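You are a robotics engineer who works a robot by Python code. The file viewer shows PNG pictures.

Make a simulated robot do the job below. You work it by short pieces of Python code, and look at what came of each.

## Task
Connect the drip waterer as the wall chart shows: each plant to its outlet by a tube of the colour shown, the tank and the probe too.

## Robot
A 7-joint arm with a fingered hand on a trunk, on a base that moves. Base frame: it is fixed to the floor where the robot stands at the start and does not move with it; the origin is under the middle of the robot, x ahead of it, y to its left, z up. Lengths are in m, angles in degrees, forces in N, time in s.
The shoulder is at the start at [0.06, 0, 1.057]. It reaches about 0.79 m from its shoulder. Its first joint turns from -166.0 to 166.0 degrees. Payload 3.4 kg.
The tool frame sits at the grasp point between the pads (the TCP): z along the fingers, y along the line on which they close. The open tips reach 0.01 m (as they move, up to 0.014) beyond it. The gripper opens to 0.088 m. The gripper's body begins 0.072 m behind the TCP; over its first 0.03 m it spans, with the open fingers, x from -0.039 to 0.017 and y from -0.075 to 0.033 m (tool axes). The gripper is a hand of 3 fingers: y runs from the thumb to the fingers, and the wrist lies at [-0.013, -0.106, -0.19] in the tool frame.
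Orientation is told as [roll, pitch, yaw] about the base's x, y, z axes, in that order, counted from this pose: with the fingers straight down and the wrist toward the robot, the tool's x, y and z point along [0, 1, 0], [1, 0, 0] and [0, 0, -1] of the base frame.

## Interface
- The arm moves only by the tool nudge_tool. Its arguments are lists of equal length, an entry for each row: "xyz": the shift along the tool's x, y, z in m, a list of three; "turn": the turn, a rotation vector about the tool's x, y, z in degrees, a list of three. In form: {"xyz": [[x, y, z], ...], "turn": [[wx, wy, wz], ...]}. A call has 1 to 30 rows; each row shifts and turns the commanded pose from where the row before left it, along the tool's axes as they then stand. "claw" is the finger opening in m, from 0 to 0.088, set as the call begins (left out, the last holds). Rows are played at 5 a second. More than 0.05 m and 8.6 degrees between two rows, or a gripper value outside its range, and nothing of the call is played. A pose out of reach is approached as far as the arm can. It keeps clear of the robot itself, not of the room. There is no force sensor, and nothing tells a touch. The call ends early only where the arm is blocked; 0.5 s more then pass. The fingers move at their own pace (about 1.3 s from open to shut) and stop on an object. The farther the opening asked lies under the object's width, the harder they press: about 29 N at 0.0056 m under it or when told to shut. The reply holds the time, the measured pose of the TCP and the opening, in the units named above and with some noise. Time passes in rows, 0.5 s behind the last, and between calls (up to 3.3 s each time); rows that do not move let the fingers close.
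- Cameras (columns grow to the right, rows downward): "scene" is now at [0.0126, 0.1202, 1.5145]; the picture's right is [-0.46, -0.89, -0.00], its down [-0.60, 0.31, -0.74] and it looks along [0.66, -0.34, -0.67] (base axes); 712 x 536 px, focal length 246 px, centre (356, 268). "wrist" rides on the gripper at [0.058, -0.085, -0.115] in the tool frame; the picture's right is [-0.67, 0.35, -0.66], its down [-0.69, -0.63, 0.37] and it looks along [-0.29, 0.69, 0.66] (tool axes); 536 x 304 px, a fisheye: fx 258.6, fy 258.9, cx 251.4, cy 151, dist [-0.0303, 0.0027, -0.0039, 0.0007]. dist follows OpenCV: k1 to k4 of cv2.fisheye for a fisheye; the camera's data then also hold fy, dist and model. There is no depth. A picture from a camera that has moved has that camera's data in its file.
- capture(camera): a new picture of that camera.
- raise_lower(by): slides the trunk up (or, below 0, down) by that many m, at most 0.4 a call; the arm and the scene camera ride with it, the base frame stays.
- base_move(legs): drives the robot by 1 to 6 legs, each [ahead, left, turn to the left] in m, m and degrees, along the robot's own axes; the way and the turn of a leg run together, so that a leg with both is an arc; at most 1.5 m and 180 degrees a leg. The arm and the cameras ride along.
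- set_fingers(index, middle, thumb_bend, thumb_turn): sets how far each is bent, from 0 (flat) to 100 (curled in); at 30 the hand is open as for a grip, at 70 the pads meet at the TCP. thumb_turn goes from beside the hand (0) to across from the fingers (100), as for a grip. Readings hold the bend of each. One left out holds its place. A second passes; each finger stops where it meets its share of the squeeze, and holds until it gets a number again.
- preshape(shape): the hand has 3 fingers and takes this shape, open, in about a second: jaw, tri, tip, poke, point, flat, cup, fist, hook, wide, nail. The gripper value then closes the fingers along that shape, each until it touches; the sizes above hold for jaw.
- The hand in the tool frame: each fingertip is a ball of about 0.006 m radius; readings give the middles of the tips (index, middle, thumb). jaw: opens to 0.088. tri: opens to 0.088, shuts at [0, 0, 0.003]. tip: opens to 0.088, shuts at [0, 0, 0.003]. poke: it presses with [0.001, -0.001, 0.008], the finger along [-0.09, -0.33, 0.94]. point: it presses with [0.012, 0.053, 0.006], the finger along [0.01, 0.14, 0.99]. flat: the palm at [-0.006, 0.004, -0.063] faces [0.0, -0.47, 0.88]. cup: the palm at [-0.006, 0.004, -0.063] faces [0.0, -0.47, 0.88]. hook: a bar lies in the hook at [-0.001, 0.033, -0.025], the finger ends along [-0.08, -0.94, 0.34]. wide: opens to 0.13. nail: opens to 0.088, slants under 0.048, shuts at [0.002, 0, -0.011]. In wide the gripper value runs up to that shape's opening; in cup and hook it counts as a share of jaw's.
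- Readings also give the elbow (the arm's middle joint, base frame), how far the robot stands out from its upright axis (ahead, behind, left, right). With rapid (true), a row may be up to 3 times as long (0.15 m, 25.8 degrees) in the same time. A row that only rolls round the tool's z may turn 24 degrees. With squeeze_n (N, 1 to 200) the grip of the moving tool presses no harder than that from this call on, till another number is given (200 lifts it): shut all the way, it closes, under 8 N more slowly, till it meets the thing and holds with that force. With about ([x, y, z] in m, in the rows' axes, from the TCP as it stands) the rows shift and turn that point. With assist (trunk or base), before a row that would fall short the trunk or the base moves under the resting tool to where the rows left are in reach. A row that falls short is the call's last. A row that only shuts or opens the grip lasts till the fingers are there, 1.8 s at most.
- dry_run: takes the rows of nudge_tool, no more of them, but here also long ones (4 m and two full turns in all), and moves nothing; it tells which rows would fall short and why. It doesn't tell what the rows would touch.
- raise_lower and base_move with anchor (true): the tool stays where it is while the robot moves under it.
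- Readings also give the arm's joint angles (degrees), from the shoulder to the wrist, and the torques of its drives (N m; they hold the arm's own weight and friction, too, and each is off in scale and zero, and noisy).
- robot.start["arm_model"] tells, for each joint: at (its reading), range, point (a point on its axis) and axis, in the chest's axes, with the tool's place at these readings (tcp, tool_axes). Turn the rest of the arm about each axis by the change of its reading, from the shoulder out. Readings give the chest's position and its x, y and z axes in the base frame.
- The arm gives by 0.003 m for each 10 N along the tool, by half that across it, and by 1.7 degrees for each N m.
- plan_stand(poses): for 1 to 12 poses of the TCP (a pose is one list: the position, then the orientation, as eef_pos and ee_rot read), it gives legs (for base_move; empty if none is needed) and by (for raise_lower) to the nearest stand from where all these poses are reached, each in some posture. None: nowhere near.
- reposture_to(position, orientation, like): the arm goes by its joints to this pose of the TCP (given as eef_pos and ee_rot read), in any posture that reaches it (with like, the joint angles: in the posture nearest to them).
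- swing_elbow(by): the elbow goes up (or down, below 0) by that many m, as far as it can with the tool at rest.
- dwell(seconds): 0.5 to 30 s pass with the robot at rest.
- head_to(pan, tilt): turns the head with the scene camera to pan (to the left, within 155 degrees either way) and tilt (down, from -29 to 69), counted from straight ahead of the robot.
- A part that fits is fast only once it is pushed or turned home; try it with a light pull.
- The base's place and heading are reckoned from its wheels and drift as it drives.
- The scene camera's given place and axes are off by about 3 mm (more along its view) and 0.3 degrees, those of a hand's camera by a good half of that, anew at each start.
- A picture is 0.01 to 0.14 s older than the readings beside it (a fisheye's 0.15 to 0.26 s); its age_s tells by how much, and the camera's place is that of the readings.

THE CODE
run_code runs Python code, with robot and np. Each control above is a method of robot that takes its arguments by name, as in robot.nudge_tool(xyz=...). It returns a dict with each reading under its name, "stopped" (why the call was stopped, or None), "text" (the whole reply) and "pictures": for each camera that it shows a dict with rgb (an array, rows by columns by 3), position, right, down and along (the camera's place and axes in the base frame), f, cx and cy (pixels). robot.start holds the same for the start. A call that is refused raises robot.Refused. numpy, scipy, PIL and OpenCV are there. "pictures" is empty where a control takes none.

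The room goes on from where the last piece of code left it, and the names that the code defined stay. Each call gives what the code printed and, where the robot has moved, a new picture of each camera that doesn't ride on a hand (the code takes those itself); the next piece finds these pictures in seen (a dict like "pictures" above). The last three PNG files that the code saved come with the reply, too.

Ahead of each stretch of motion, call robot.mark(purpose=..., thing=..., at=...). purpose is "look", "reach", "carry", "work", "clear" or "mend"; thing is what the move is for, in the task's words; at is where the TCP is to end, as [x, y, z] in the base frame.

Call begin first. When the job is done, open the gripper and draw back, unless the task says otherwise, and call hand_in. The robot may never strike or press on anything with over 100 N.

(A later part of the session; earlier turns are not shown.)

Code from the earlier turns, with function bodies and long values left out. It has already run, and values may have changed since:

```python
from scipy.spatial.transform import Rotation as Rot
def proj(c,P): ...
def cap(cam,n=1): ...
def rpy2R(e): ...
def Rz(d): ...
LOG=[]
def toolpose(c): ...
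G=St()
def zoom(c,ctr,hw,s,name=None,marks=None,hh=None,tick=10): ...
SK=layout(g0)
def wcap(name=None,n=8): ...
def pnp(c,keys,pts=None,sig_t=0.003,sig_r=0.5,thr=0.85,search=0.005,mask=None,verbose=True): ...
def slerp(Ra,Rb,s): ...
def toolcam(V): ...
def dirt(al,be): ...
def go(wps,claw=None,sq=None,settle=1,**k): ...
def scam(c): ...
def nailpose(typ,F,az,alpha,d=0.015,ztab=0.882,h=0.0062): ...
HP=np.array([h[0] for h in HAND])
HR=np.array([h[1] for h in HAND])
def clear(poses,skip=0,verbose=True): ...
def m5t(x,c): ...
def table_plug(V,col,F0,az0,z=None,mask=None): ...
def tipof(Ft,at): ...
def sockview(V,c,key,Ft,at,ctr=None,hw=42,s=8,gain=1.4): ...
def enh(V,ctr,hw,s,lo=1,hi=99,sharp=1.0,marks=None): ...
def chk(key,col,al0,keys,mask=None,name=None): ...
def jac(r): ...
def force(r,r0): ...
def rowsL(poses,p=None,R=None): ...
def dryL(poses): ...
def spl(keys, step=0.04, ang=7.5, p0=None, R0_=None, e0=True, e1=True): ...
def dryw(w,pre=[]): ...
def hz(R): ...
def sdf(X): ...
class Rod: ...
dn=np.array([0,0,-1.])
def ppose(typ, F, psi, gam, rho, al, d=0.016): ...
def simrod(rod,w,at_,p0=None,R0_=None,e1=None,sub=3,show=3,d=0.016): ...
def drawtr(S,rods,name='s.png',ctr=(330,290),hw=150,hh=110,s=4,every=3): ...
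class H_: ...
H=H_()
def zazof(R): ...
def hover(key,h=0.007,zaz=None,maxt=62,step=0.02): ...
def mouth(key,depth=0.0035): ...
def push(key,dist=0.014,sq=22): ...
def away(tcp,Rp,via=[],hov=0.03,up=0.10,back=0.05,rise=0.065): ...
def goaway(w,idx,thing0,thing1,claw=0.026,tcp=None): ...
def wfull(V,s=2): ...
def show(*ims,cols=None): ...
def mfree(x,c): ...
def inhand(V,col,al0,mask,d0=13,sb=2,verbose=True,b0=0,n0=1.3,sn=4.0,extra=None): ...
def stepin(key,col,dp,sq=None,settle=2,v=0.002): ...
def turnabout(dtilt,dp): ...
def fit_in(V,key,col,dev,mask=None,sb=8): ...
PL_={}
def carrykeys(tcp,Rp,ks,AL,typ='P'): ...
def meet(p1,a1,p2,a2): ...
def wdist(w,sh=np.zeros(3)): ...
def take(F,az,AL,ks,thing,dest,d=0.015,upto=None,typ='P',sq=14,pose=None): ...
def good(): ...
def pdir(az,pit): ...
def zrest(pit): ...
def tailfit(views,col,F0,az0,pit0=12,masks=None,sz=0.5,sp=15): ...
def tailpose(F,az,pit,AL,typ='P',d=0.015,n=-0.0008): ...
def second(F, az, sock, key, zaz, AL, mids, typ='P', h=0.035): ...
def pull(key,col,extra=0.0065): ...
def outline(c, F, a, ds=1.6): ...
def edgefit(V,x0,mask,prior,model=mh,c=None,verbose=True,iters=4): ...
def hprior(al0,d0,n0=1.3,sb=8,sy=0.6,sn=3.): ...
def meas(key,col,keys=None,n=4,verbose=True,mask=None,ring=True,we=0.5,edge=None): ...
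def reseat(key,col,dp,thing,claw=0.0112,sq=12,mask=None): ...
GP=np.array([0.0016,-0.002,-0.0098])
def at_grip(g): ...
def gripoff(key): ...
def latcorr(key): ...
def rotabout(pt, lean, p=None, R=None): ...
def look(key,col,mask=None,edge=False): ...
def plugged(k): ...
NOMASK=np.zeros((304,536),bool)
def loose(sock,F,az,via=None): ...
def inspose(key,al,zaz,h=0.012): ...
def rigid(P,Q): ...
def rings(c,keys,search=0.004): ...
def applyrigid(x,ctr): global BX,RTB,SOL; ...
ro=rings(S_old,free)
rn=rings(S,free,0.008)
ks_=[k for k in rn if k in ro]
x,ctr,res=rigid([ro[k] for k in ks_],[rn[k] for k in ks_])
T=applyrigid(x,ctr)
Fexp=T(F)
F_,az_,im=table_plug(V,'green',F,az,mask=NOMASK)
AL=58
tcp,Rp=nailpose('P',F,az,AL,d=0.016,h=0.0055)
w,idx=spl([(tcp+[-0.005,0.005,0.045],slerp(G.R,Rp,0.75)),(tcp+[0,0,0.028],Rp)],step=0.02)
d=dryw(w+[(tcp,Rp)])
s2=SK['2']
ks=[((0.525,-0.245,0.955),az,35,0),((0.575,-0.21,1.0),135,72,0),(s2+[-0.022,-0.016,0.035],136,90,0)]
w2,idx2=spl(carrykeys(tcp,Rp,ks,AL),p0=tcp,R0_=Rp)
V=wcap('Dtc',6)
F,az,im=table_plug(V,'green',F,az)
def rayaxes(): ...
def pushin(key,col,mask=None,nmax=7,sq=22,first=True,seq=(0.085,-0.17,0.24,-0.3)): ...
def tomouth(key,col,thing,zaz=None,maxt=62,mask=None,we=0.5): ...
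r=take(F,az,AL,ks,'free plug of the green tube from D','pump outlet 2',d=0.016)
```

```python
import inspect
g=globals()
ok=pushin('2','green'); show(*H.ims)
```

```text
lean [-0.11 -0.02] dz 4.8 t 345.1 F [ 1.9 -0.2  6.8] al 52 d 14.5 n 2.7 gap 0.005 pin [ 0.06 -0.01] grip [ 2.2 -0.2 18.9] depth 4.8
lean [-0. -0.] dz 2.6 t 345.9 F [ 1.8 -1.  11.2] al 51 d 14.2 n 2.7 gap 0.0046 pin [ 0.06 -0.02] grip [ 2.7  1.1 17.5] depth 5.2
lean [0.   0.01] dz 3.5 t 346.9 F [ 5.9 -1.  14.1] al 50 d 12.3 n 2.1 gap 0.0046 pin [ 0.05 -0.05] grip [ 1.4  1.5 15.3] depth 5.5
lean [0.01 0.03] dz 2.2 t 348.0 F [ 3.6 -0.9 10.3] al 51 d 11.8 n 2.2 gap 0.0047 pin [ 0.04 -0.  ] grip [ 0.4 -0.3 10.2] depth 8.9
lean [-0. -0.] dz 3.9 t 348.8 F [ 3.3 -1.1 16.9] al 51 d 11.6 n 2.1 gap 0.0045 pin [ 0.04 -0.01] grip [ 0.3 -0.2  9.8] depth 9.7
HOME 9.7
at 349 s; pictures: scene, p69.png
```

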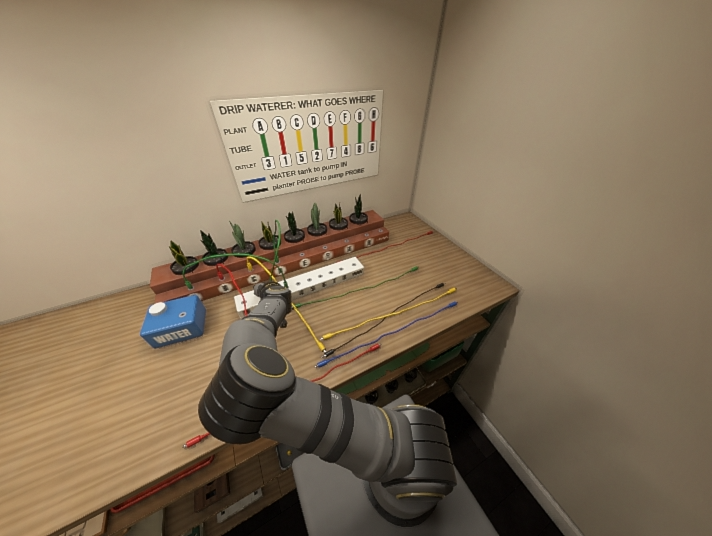

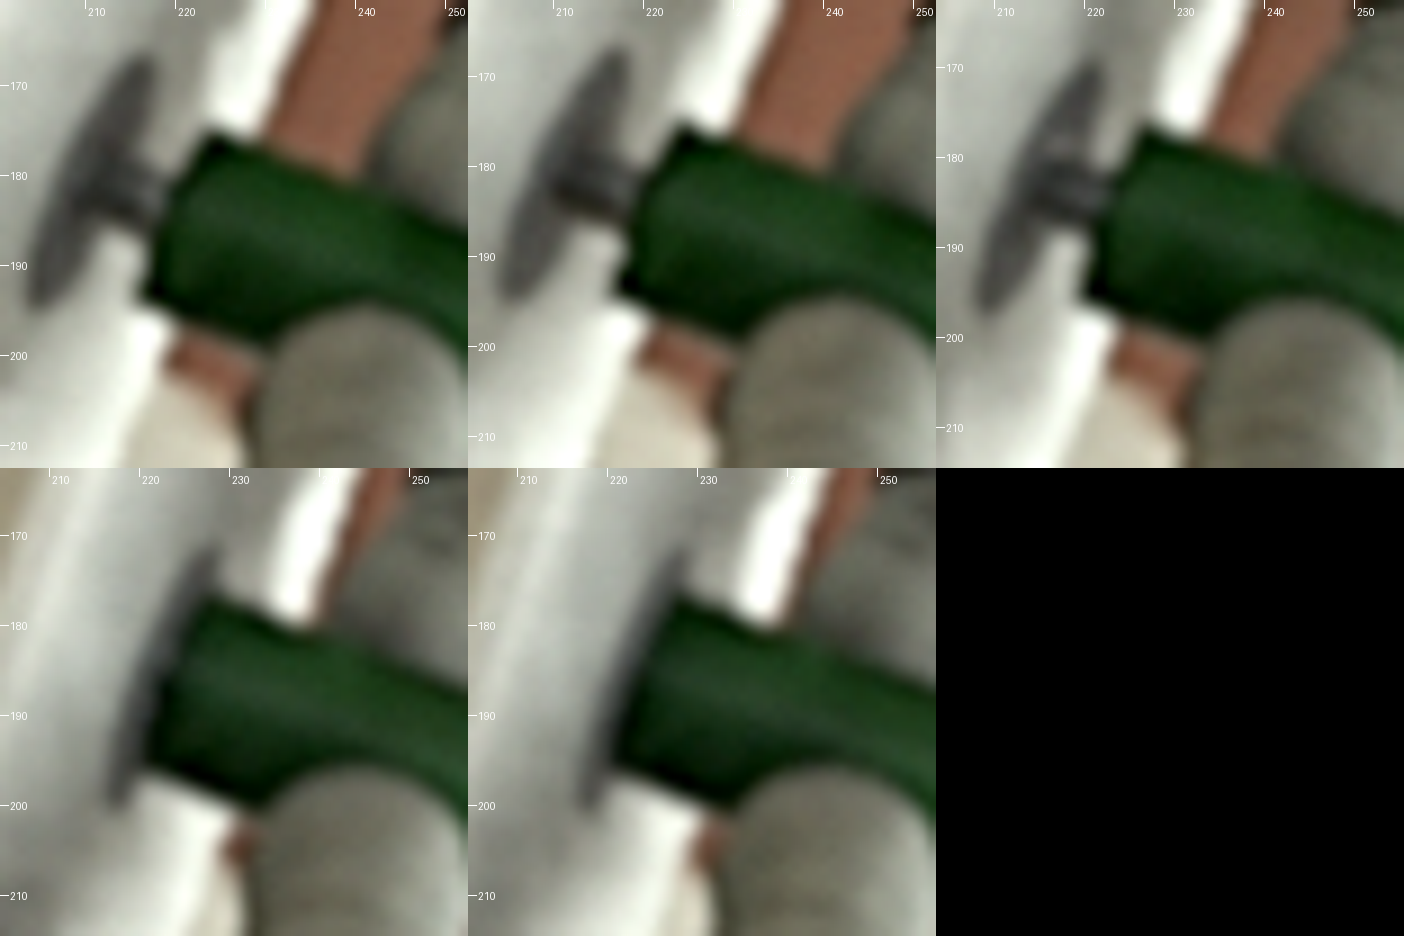

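```python
r=pull('2','green'); im0=H.ims[-1]
S=scam(cap('scene',4))
im1=zoom(S,(300,330),170,4,hh=130,tick=20)
show(im0); show(im1)
```

```text
pull F [-3.2  1.4 -7.4]
at 350 s; pictures: scene, p70.png, p71.png
```

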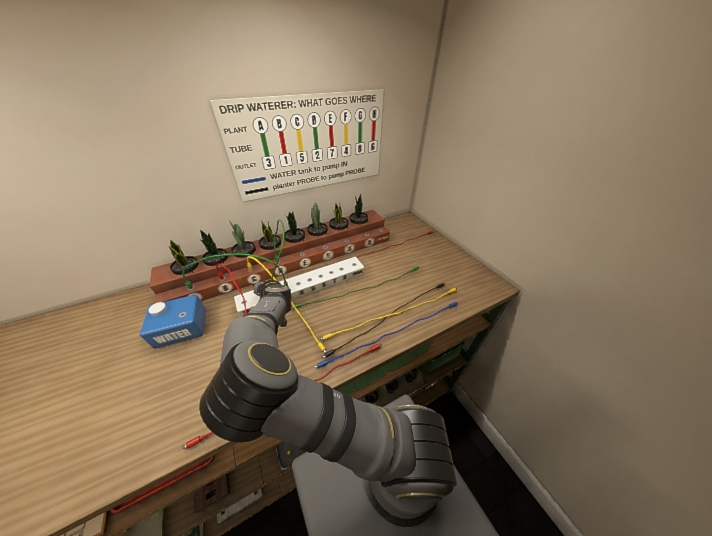

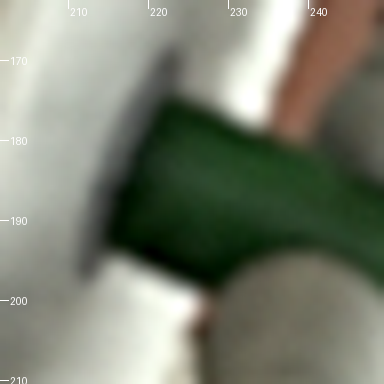

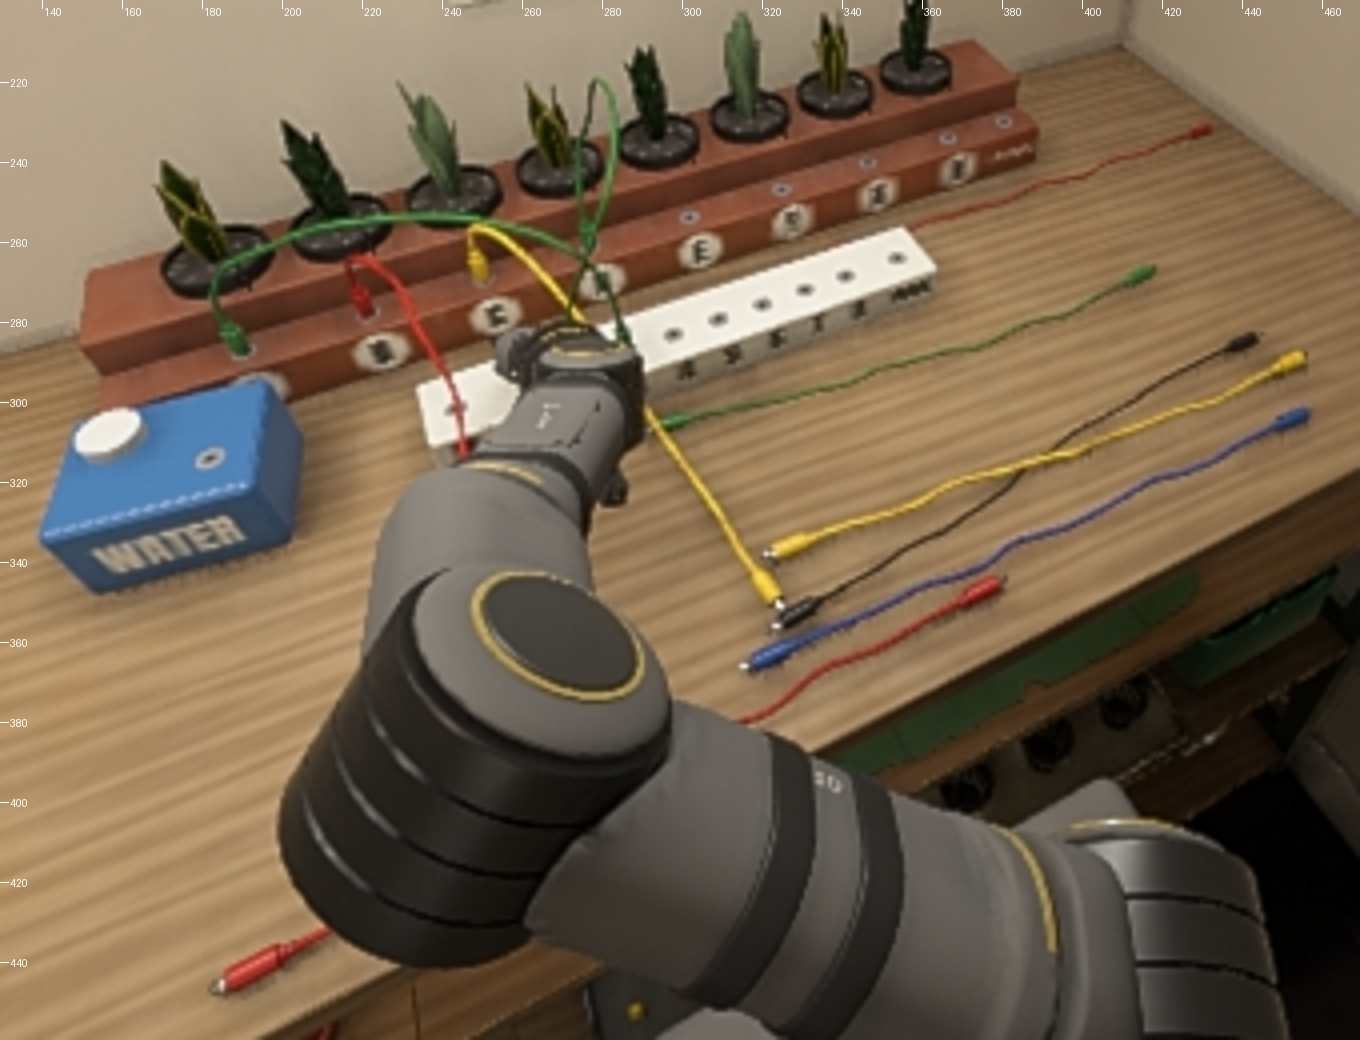

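```python
plugged('2')
print(ks);print(AL,F,az)
print({k:v.round(4).tolist() for k,v in SK.items()})
print(PL_)
print(G.r['text'])
import re
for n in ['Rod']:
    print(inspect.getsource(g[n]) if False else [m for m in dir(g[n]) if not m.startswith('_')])
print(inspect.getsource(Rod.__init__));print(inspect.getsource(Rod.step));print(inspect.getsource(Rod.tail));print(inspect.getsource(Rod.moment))
```

```text
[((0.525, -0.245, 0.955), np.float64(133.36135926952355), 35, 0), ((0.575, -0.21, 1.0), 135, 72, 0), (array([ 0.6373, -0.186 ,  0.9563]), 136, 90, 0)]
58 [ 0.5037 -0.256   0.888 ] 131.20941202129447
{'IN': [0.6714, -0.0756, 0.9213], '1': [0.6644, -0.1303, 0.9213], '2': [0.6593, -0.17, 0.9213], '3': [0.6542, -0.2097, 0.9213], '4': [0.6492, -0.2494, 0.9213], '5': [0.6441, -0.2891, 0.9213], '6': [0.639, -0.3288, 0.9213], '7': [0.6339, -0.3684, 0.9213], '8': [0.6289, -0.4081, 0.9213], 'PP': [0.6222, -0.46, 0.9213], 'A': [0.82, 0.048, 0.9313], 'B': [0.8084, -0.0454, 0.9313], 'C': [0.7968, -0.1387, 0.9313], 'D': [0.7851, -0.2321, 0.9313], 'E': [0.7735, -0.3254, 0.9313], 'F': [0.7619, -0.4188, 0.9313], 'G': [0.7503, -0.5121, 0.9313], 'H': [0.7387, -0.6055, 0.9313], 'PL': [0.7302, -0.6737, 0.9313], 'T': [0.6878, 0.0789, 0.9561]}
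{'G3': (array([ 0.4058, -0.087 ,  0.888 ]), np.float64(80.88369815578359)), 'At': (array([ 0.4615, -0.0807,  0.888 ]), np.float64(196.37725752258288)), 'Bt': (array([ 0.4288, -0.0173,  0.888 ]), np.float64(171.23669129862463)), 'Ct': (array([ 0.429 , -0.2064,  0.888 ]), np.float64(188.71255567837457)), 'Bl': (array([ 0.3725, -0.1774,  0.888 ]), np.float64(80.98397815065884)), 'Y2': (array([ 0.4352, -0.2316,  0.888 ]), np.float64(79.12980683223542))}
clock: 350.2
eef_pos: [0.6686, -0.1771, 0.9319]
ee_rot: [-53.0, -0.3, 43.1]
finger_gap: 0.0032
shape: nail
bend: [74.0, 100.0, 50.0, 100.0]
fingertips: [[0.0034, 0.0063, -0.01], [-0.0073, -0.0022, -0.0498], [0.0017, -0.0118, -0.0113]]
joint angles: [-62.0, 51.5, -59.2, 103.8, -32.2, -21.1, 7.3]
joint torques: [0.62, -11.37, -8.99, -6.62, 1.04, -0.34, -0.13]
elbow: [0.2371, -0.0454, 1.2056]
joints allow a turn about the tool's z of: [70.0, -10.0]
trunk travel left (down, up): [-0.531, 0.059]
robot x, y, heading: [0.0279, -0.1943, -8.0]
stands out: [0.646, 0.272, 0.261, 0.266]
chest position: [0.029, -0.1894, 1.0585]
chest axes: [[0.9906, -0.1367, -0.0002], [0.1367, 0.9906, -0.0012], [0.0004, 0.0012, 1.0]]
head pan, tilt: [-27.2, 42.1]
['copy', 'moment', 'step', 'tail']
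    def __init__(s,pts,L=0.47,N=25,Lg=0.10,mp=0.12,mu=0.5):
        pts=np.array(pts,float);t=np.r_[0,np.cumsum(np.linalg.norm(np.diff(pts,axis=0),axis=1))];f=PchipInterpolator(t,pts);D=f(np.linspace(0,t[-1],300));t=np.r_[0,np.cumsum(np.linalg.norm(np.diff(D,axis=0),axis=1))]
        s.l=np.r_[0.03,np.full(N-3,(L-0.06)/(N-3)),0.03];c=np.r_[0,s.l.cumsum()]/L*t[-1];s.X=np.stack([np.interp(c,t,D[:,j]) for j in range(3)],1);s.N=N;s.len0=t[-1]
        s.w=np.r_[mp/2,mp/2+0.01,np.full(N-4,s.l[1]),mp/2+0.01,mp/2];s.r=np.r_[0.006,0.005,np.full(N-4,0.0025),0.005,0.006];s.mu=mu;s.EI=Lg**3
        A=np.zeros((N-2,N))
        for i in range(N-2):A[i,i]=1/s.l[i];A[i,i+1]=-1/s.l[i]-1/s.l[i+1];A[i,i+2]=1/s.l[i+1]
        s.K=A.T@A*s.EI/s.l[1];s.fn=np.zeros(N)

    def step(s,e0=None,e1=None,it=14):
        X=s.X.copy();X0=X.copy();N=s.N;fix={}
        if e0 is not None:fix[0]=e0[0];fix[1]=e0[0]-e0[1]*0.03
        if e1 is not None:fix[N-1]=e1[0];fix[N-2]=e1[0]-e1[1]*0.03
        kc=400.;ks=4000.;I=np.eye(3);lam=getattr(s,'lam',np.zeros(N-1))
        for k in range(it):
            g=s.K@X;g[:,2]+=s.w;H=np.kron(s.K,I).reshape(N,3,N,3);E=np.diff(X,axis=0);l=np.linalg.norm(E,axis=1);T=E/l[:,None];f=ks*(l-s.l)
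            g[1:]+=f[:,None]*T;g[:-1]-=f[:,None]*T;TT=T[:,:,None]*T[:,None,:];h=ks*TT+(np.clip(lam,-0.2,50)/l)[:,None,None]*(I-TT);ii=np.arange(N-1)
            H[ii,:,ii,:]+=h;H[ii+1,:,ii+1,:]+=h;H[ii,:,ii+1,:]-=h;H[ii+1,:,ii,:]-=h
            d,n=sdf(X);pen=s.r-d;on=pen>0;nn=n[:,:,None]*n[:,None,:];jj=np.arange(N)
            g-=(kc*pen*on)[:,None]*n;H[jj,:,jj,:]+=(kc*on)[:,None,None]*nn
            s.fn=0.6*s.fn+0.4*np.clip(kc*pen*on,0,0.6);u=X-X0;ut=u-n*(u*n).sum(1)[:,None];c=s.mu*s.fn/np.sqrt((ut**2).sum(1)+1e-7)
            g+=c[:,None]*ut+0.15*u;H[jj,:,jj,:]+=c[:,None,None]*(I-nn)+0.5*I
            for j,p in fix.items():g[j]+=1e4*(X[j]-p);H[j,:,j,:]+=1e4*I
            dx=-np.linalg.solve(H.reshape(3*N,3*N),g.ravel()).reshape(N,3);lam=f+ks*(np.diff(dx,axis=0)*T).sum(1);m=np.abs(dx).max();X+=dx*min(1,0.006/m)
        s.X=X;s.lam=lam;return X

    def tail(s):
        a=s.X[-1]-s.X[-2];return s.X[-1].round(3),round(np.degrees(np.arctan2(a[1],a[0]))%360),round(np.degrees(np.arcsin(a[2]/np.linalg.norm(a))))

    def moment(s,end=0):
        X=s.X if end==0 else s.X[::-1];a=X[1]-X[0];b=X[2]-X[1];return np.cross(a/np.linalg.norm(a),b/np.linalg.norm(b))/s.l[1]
at 350 s; pictures: none, as the robot has not moved
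```

```python
F,az=PL_['Bt'];AL=60
tcp,Rp=nailpose('P',F,az,AL,d=0.016,h=0.0055)
ks=[((0.465,-0.035,0.955),az-6,35,0),((0.565,-0.085,1.0),148,72,0),(SK['1']+[-0.003,0.002,0.035],136,90,0)]
w2,idx2=spl(carrykeys(tcp,Rp,ks,AL),p0=tcp,R0_=Rp)
w,idx=away(tcp,Rp,via=[])
print('wdist',wdist([(tcp,Rp)]+w2).round(2))
dryw(w2,w+[(tcp,Rp)]);clear(w2[2:])
rod=loose('B',F,az);rod=simrod(rod,w2,dirt(AL,0),p0=tcp,R0_=Rp,e1=(SK['B'],dn))
for x in w:print(x[0].round(3),x[1][:,2].round(2))
drawtr(S,[rod])
```

```text
19 rows (every 1): every row is in reach

clearance mm (row, ball): {'plug2': (12, 0, 0), 'table': (1, 17, 3)}
wdist [0.44 0.44 0.44 0.44 0.42 0.41 0.39 0.38 0.37 0.36 0.35 0.35 0.35 0.36 0.37 0.39 0.41]
16 rows (every 2): every row is in reach

clearance mm (row, ball): {'plug2': (18, 13, 3)}
2 [ 0.44 -0.02  0.91] tail [ 0.808 -0.045  0.931] 9 -90 My -3 |M| 3
5 [ 0.47 -0.03  0.94] tail [ 0.808 -0.045  0.931] 21 -90 My -1 |M| 1
8 [ 0.51 -0.05  0.98] tail [ 0.808 -0.045  0.931] 41 -90 My 1 |M| 1
11 [ 0.56 -0.08  1.01] tail [ 0.808 -0.045  0.931] 103 -90 My 3 |M| 4
14 [ 0.65 -0.13  0.98] tail [ 0.808 -0.045  0.931] 197 -90 My 0 |M| 1
15 [ 0.67 -0.13  0.97] tail [ 0.808 -0.045  0.931] 209 -90 My -0 |M| 0
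end [ 0.808 -0.045  0.931] 209 -90
[ 0.662 -0.172  0.939] [ 0.55 -0.57 -0.61]
[ 0.651 -0.16   0.956] [ 0.55 -0.57 -0.61]
[ 0.637 -0.145  0.995] [ 0.53 -0.54 -0.65]
[ 0.62  -0.131  1.   ] [ 0.5  -0.5  -0.71]
[ 0.601 -0.117  0.999] [ 0.45 -0.45 -0.77]
[ 0.58  -0.102  0.999] [ 0.37 -0.38 -0.84]
[ 0.559 -0.088  0.998] [ 0.29 -0.31 -0.9 ]
[ 0.54  -0.076  0.997] [ 0.19 -0.24 -0.95]
[ 0.521 -0.065  0.996] [ 0.09 -0.18 -0.98]
[ 0.503 -0.054  0.994] [-0.02 -0.12 -0.99]
[ 0.486 -0.044  0.992] [-0.13 -0.06 -0.99]
[ 0.469 -0.034  0.989] [-0.24 -0.01 -0.97]
[ 0.455 -0.026  0.986] [-0.34  0.03 -0.94]
[ 0.445 -0.02   0.982] [-0.41  0.05 -0.91]
[ 0.441 -0.018  0.978] [-0.45  0.06 -0.89]
[ 0.441 -0.018  0.962] [-0.48  0.07 -0.88]
[ 0.441 -0.018  0.926] [-0.49  0.08 -0.87]
[ 0.441 -0.018  0.907] [-0.49  0.08 -0.87]
at 350 s; pictures: scene, s.png
```

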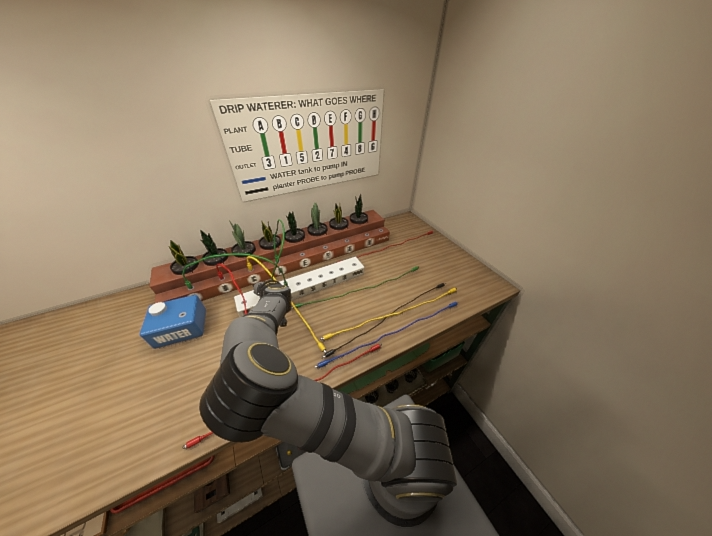

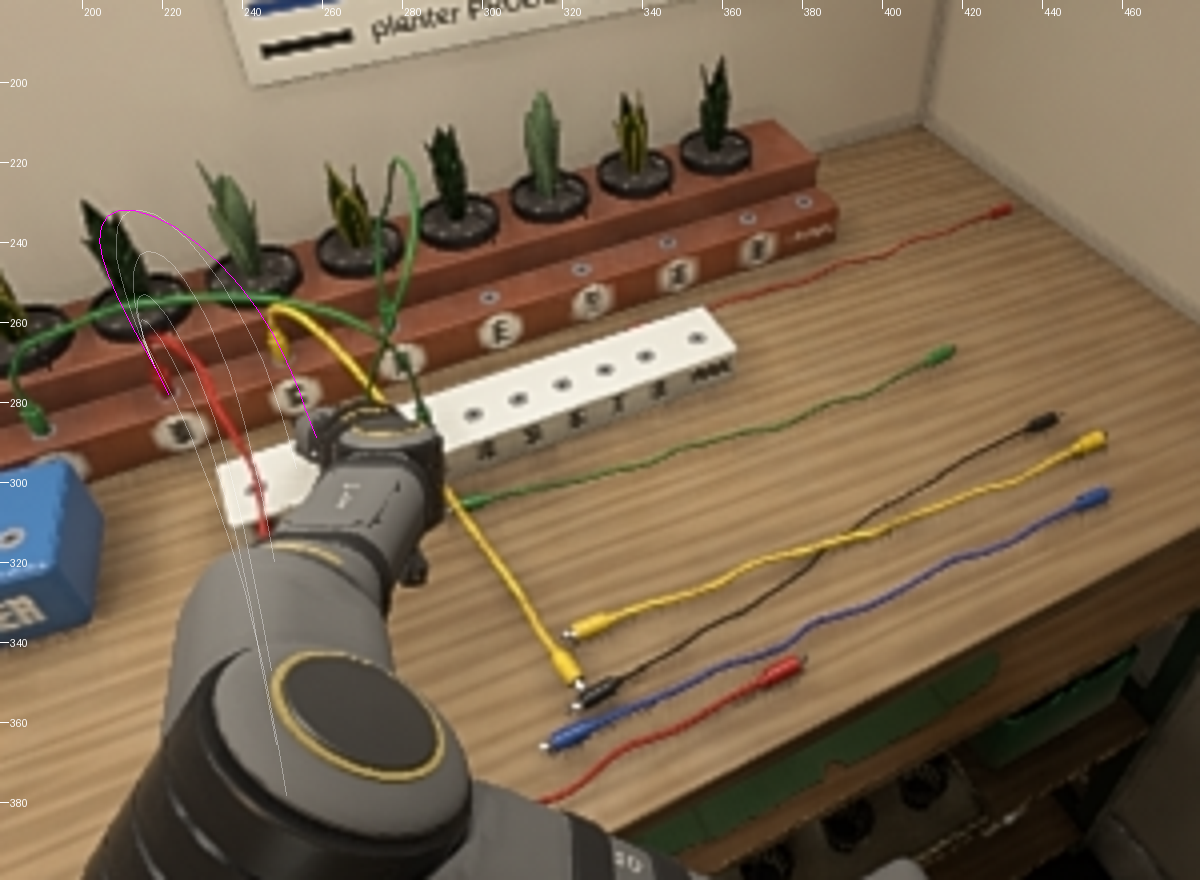

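```python
r=goaway(w,idx,'green tube in outlet 2','red tube of plant B (free plug)',tcp=tcp)
V=wcap();F,az,im=table_plug(V,'red',F,az);print(F,az)
show(wfull(H.Vrel),im)
```

```text
t 356.0 cmd [ 0.4405 -0.0181  0.9073] dev mm [ 3.3  1.8 -0.7] deg [-0.3 -0.2 -0.4] gap 0.0265 q [ 19  49  47  92  13  62 -66] elb [ 0.29 -0.27  1.21] tq [-0.49, -9.38, 4.01, -4.15, 0.53, 0.02, 0.07] chest z 1.0569
fit [425.34 -18.36 166.66] rms 0.69
[ 0.4253 -0.0184  0.888 ] 166.66362501379265
at 356 s; pictures: scene, p72.png
```

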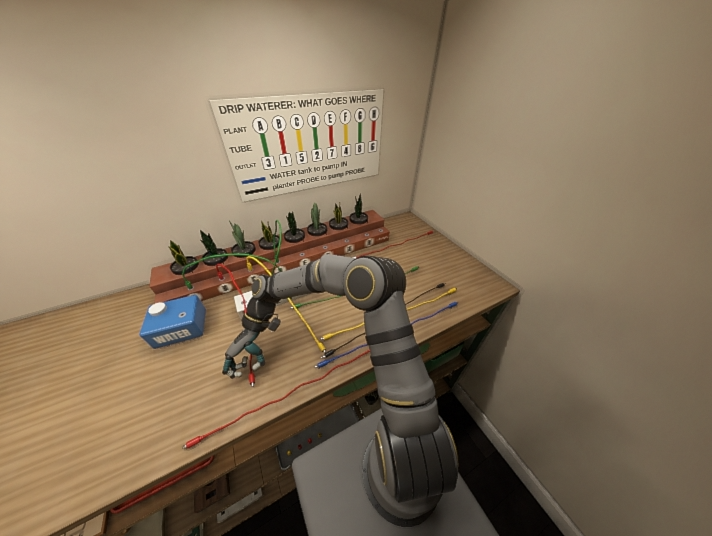

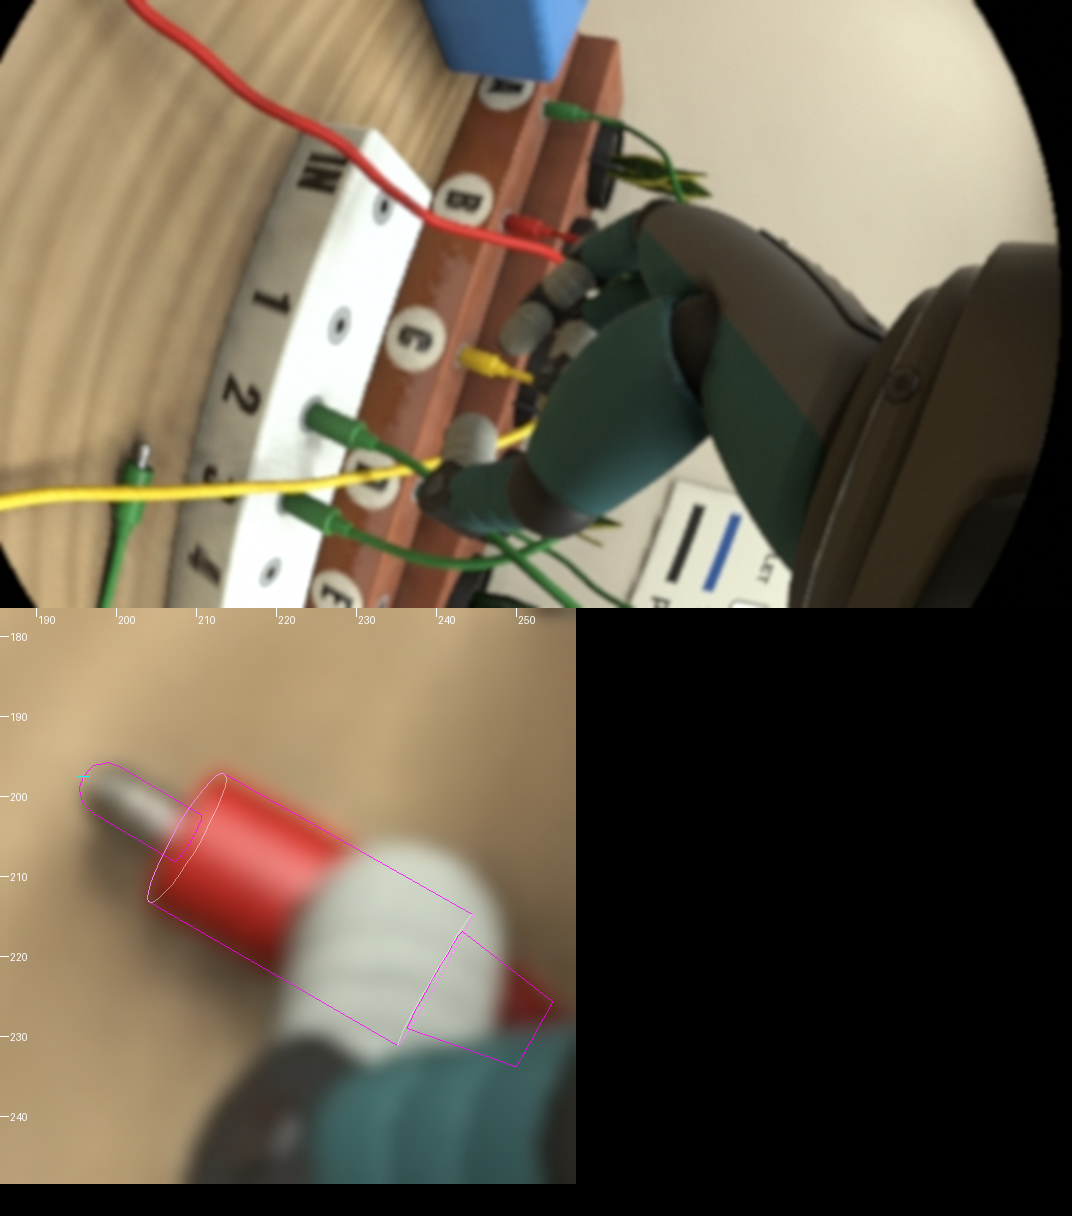

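```python
print('V pose - cmd',((V['tp']-G.p)*1e3).round(1),Rot.from_matrix(V['tR']@G.R.T).as_rotvec(degrees=True).round(2))
for r_,p_,R_ in LOG[-14:]:
    print(r_['clock'],((np.array(r_['eef_pos'])-p_)*1e3).round(1),Rot.from_matrix(rpy2R(r_['ee_rot'])@R_.T).as_rotvec(degrees=True).round(1),r_['chest position'],r_['robot x, y, heading'])
```

```text
V pose - cmd [0. 0. 0.] [0. 0. 0.]
332.9 [ 1.6  1.4 -0.7] [-0.1 -0.3 -0.3] [0.0281, -0.1919, 1.0571] [0.028, -0.1944, -8.0]
334.8 [ 1.2  1.6 -0.8] [-0.2 -0.3 -0.3] [0.0279, -0.1919, 1.0571] [0.0279, -0.1944, -8.0]
336.2 [ 1.7  1.  -0.6] [-0.1 -0.3 -0.5] [0.028, -0.1919, 1.0571] [0.0279, -0.1944, -8.0]
339.7 [0.  1.4 0.1] [-0.4  0.1 -0.4] [0.0286, -0.1901, 1.0579] [0.0279, -0.1944, -8.0]
341.1 [2.1 0.4 0.7] [-0.5 -0.3 -0.4] [0.0286, -0.1901, 1.0579] [0.0279, -0.1944, -8.0]
342.7 [1.1 0.6 0.6] [-0.3 -0.3 -0.3] [0.0284, -0.1901, 1.0579] [0.0279, -0.1944, -8.0]
345.1 [2.3 0.3 2.6] [-0.3 -0.3 -0.1] [0.0281, -0.19, 1.0579] [0.0279, -0.1944, -8.0]
345.9 [2.8 1.5 3.8] [-0.2 -0.5 -0.3] [0.0264, -0.1907, 1.0589] [0.0279, -0.1944, -8.0]
346.9 [1.6 2.1 5.1] [-0.3 -0.5 -0.2] [0.0262, -0.1906, 1.0589] [0.028, -0.1944, -8.0]
348.0 [0.7 1.  2.2] [-0.2 -0.1 -0.5] [0.0262, -0.1906, 1.0588] [0.0279, -0.1944, -8.0]
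348.8 [0.6 1.1 5.7] [-0.1 -0.4 -0.5] [0.0262, -0.1911, 1.0577] [0.0279, -0.1944, -8.0]
350.2 [ 2.1 -0.8 -2.9] [-0.4  0.  -0.5] [0.029, -0.1894, 1.0585] [0.0279, -0.1943, -8.0]
352.6 [ 2.3 -0.   0.1] [-0.3 -0.3 -0.5] [0.0285, -0.1897, 1.0586] [0.0279, -0.1944, -8.0]
356.0 [ 3.3  1.8 -0.7] [-0.3 -0.2 -0.4] [0.0285, -0.1914, 1.0569] [0.0279, -0.1944, -8.0]
at 356 s; pictures: none, as the robot has not moved
```

```python
ks=[((0.465,-0.035,0.955),az-4,35,0),((0.565,-0.085,1.0),148,72,0),(SK['1']+[-0.003,0.002,0.035],136,90,0)]
r=take(F,az,60,ks,'red tube of plant B','outlet 1',d=0.016)
if r is not None:
    H.devp=None;meas('1','red');show(wfull(H.V),*H.ims)
```

```text
16 rows (every 1): every row is in reach

t 358.1 gap 0.0125 tips [[0.0031, 0.0099, -0.01], [-0.0068, -0.0029, -0.0393], [0.0018, -0.014, -0.0115]] bend [74.0, 93.0, 50.0, 100.0] dev [ 3.8  1.2 -1.7] tq [-0.19, -9.03, 3.89, -3.3, 0.29, 0.01, -0.01]
t 359.6 cmd [ 0.4398 -0.0212  0.9095] dev mm [ 4.8  1.  -2.8] deg [-0.2  0.  -0.5] gap 0.008 q [ 22  45  48  98  15  56 -66] elb [ 0.27 -0.28  1.23] tq [-0.41, -9.33, 4.38, -3.9, 0.49, 0.04, 0.07] chest z 1.0569
t 363.7 cmd [ 0.6694 -0.1333  0.9688] dev mm [ 2.7 -0.5 -0.2] deg [-0.3 -0.3 -0.2] gap 0.0061 q [-55  38 -41 103  16 -17 -58] elb [ 0.23 -0.08  1.25] tq [0.32, -9.13, -2.62, -5.54, -0.03, -0.59, 0.06] chest z 1.0569
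pnp ['1', 'IN'] dev mm/deg [ 1.11 -0.41  0.98 -0.19 -0.05 -0.  ] rms px 0.02
al 58.2 be 1.6 d 15.4 n 0.7 edge al 64 be -2 dr -2.4 dev [ 2.4 -0.6  1. ] tip-socket [-1.4  2.4 25.8] pin [-0.01  0.01 -1.  ]
at 364 s; pictures: scene, p73.png
```

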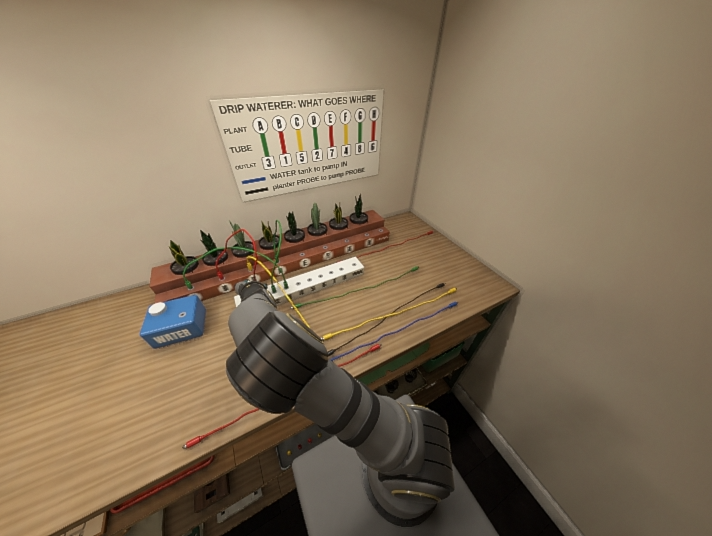

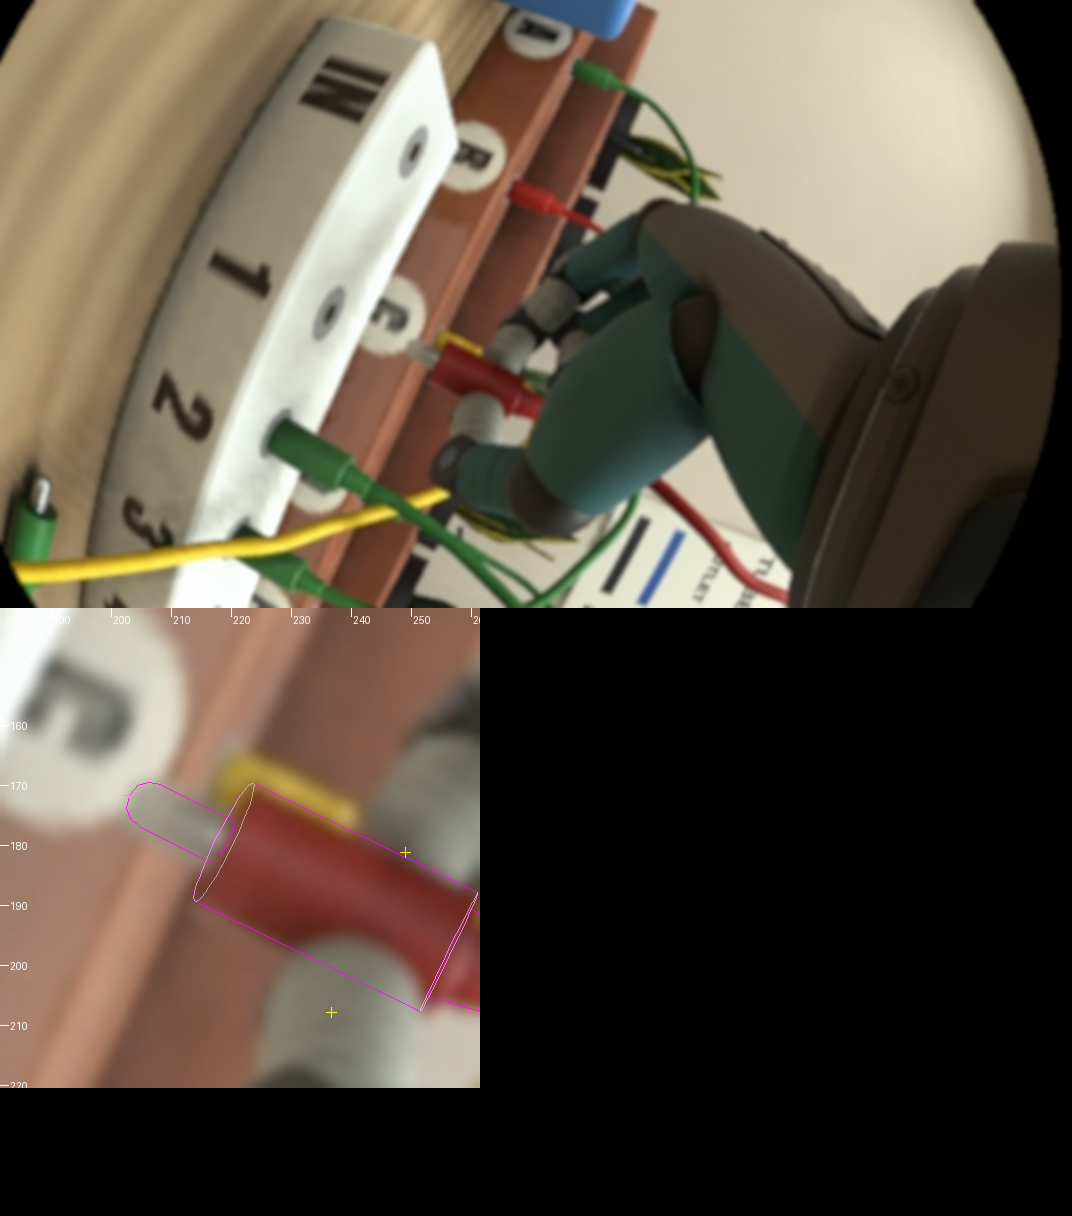

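```python
hover('1',maxt=66);meas('1','red');show(H.ims[-1],enh(H.V,proj(H.V,H.V['tp']+H.V['tR']@H.Ft),30,9))
```

```text
clearance mm (row, ball): {'plug2': (8, 0, 3)}
t 364.7 cmd [ 0.6705 -0.1355  0.9502] dev mm [ 2.9 -1.5 -0.1] deg [-0.3 -0.3 -0.2] gap 0.0061 q [-54  41 -40 104  16 -20 -58] elb [ 0.23 -0.08  1.24] tq [0.48, -9.39, -2.74, -5.0, -0.01, -0.58, 0.07] chest z 1.0569
pnp ['1', 'IN'] dev mm/deg [-1.54 -0.13  2.62  0.08  0.08  0.14] rms px 0.03
al 59.7 be 2.9 d 15.4 n 1.1 edge al 66 be -3 dr -4.2 dev [ 0.9 -0.8  3.6] tip-socket [-2.5 -0.   9.4] pin [-0.03  0.02 -1.  ]
at 365 s; pictures: scene, p74.png
```

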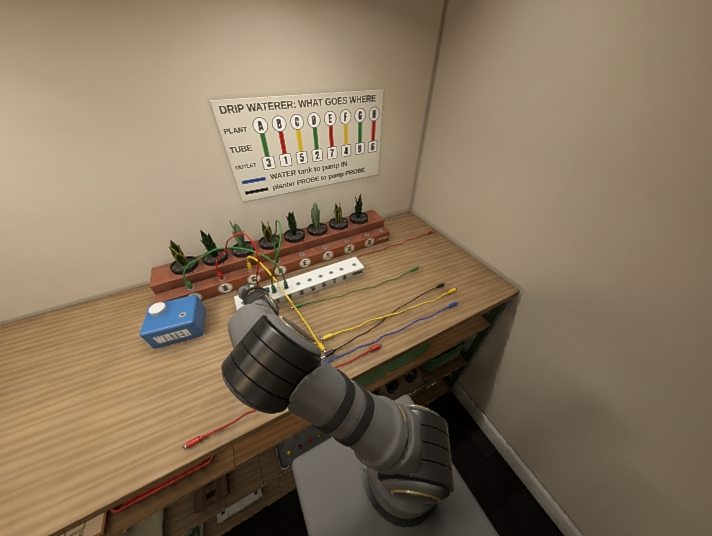

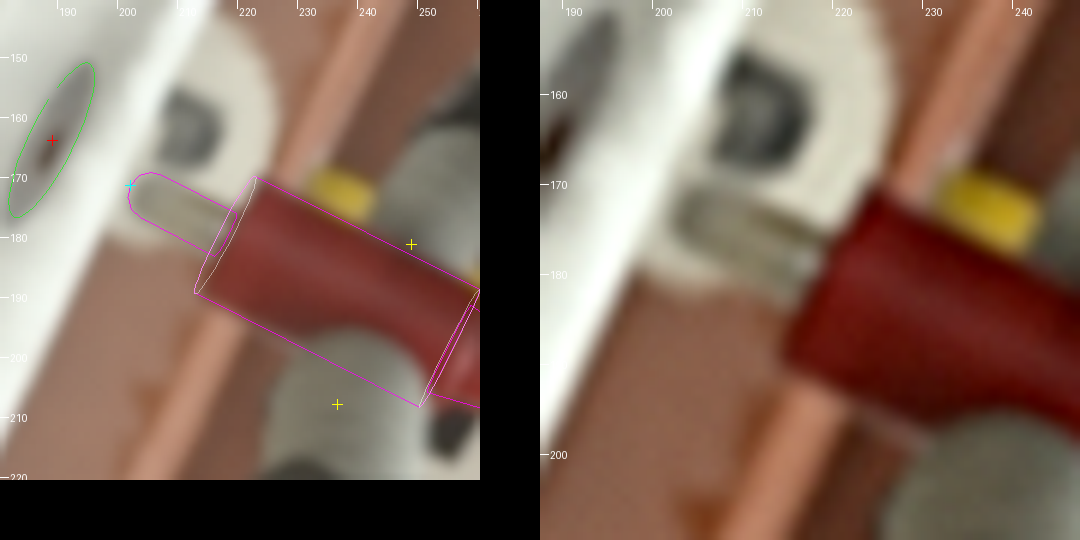

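```python
H.devp=None;meas('1','red',n=6);print(H.V['raw'].get('age_s'),(np.array(G.r['eef_pos'])-G.p)*1e3)
c=cap('wrist',1);pp,RR=toolpose(c);print((pp-G.p)*1e3)
show(H.ims[-1],wfull(H.V))
```

```text
pnp [] dev mm/deg [0. 0. 0. 0. 0. 0.] rms px None
pnp ['1'] dev mm/deg [ 0.36 -0.18  3.32  0.01 -0.   -0.  ] rms px 0.01
al 64.8 be -0.3 d 15.6 n 1.1 edge al 67 be -4 dr -1.6 dev [ 1.8 -0.9  3.3] tip-socket [-2.8  0.   9.3] pin [-0.08  0.03 -1.  ]
0.242 [ 2.8551 -1.4641 -0.1092]
[ 3.6969 -0.7174  0.3292]
at 365 s; pictures: p75.png
```

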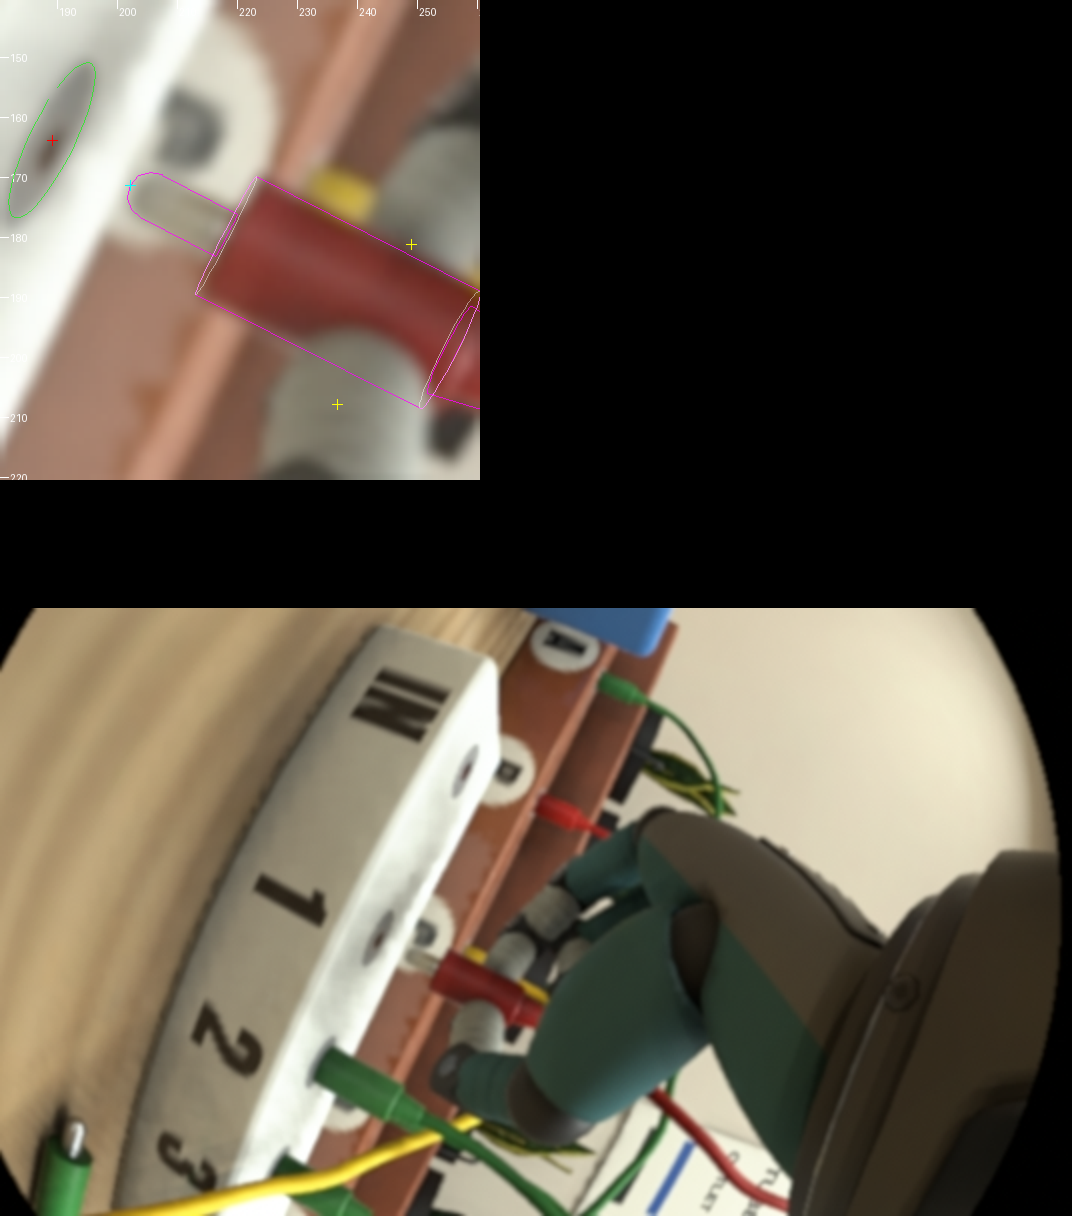

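```python
robot.mark(purpose='work',thing='red tube of plant B into outlet 1',at=(G.p+[0.002,0,-0.018]).tolist())
H.e=np.array([-0.0026,0,0.009]);mouth('1',0.0038);meas('1','red',ring=False,edge=True);show(H.ims[-1],enh(H.V,proj(H.V,H.V['tp']+H.V['tR']@H.Ft),24,10))
```

```text
t 366.1 cmd [ 0.6731 -0.1355  0.9374] dev mm [2.6 0.3 1.5] deg [ 0.  -0.6 -0.1] gap 0.0061 q [-53  43 -39 103  17 -22 -57] elb [ 0.24 -0.08  1.23] tq [0.74, -6.87, -1.82, -0.88, 0.25, 0.56, 0.1] chest z 1.057
F [8.  1.5 2.8]
al 62.1 be -1.5 d 14.2 n 0.1 edge al 51 be 3 dr 2.7 dev [0. 0. 0.] tip-socket [ 0.7  0.2 -3.9] pin [ 0.07 -0.04 -1.  ]
at 366 s; pictures: scene, p76.png
```

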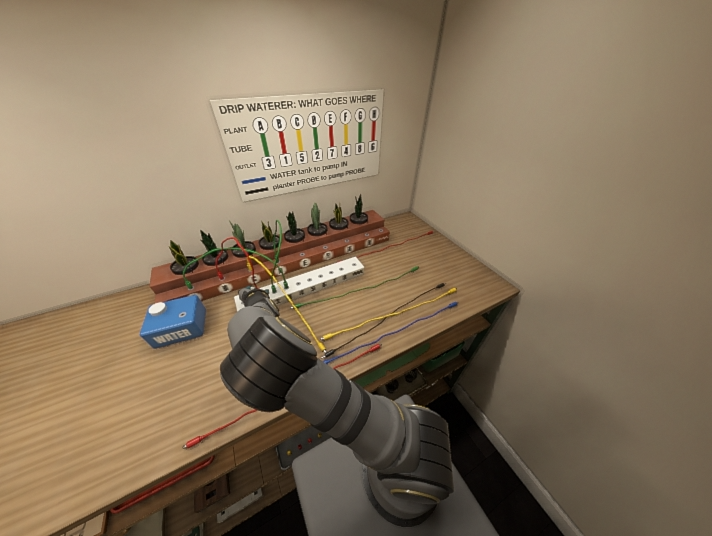

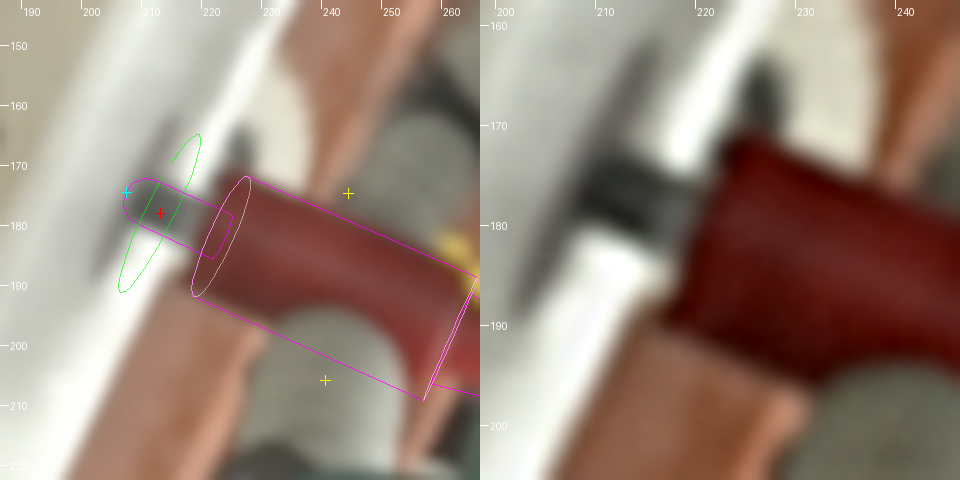

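```python
clear([(G.p,G.R)]);clear([(G.p-[0,0,0.007],G.R)]);print(force(G.r,H.r0), zazof(G.R),np.degrees(np.arccos(-G.R[2,2])))
print(HP.round(3),HR)
print(G.r['fingertips'],G.r['bend'])
show(wfull(H.V))
```

```text
clearance mm (row, ball): {'pump': (11, 0, 3), 'plug2': (6, 0, 3)}
clearance mm (row, ball): {'pump': (4, 0, 3), 'plug2': (6, 0, 3)}
(array([7.9862, 1.5324, 2.7525]), array([-0.1546,  0.4688,  0.1514,  0.4702,  0.0908, -0.288 , -0.0598])) -43.99999999999999 61.08538459239776
[[ 0.002  0.011 -0.011]
 [ 0.002 -0.011 -0.011]
 [ 0.003  0.028 -0.014]
 [ 0.001 -0.03  -0.01 ]
 [ 0.007  0.037 -0.032]
 [ 0.    -0.03  -0.036]
 [-0.009  0.01  -0.024]
 [-0.012  0.028 -0.028]
 [ 0.009  0.026 -0.062]
 [-0.014  0.026 -0.062]
 [ 0.    -0.015 -0.07 ]
 [-0.018  0.    -0.085]
 [-0.002  0.    -0.085]
 [-0.011 -0.045 -0.11 ]
 [-0.012 -0.075 -0.15 ]
 [-0.013 -0.106 -0.19 ]
 [ 0.064 -0.096 -0.115]
 [ 0.051 -0.088 -0.129]] [0.007 0.007 0.008 0.009 0.009 0.011 0.008 0.009 0.01  0.01  0.015 0.02  0.018 0.036 0.04  0.048 0.017 0.017]
[[0.0071, 0.0078, -0.01], [-0.0077, -0.0021, -0.0494], [0.0014, -0.0113, -0.0118]] [74.0, 100.0, 50.0, 100.0]
at 366 s; pictures: p77.png
```

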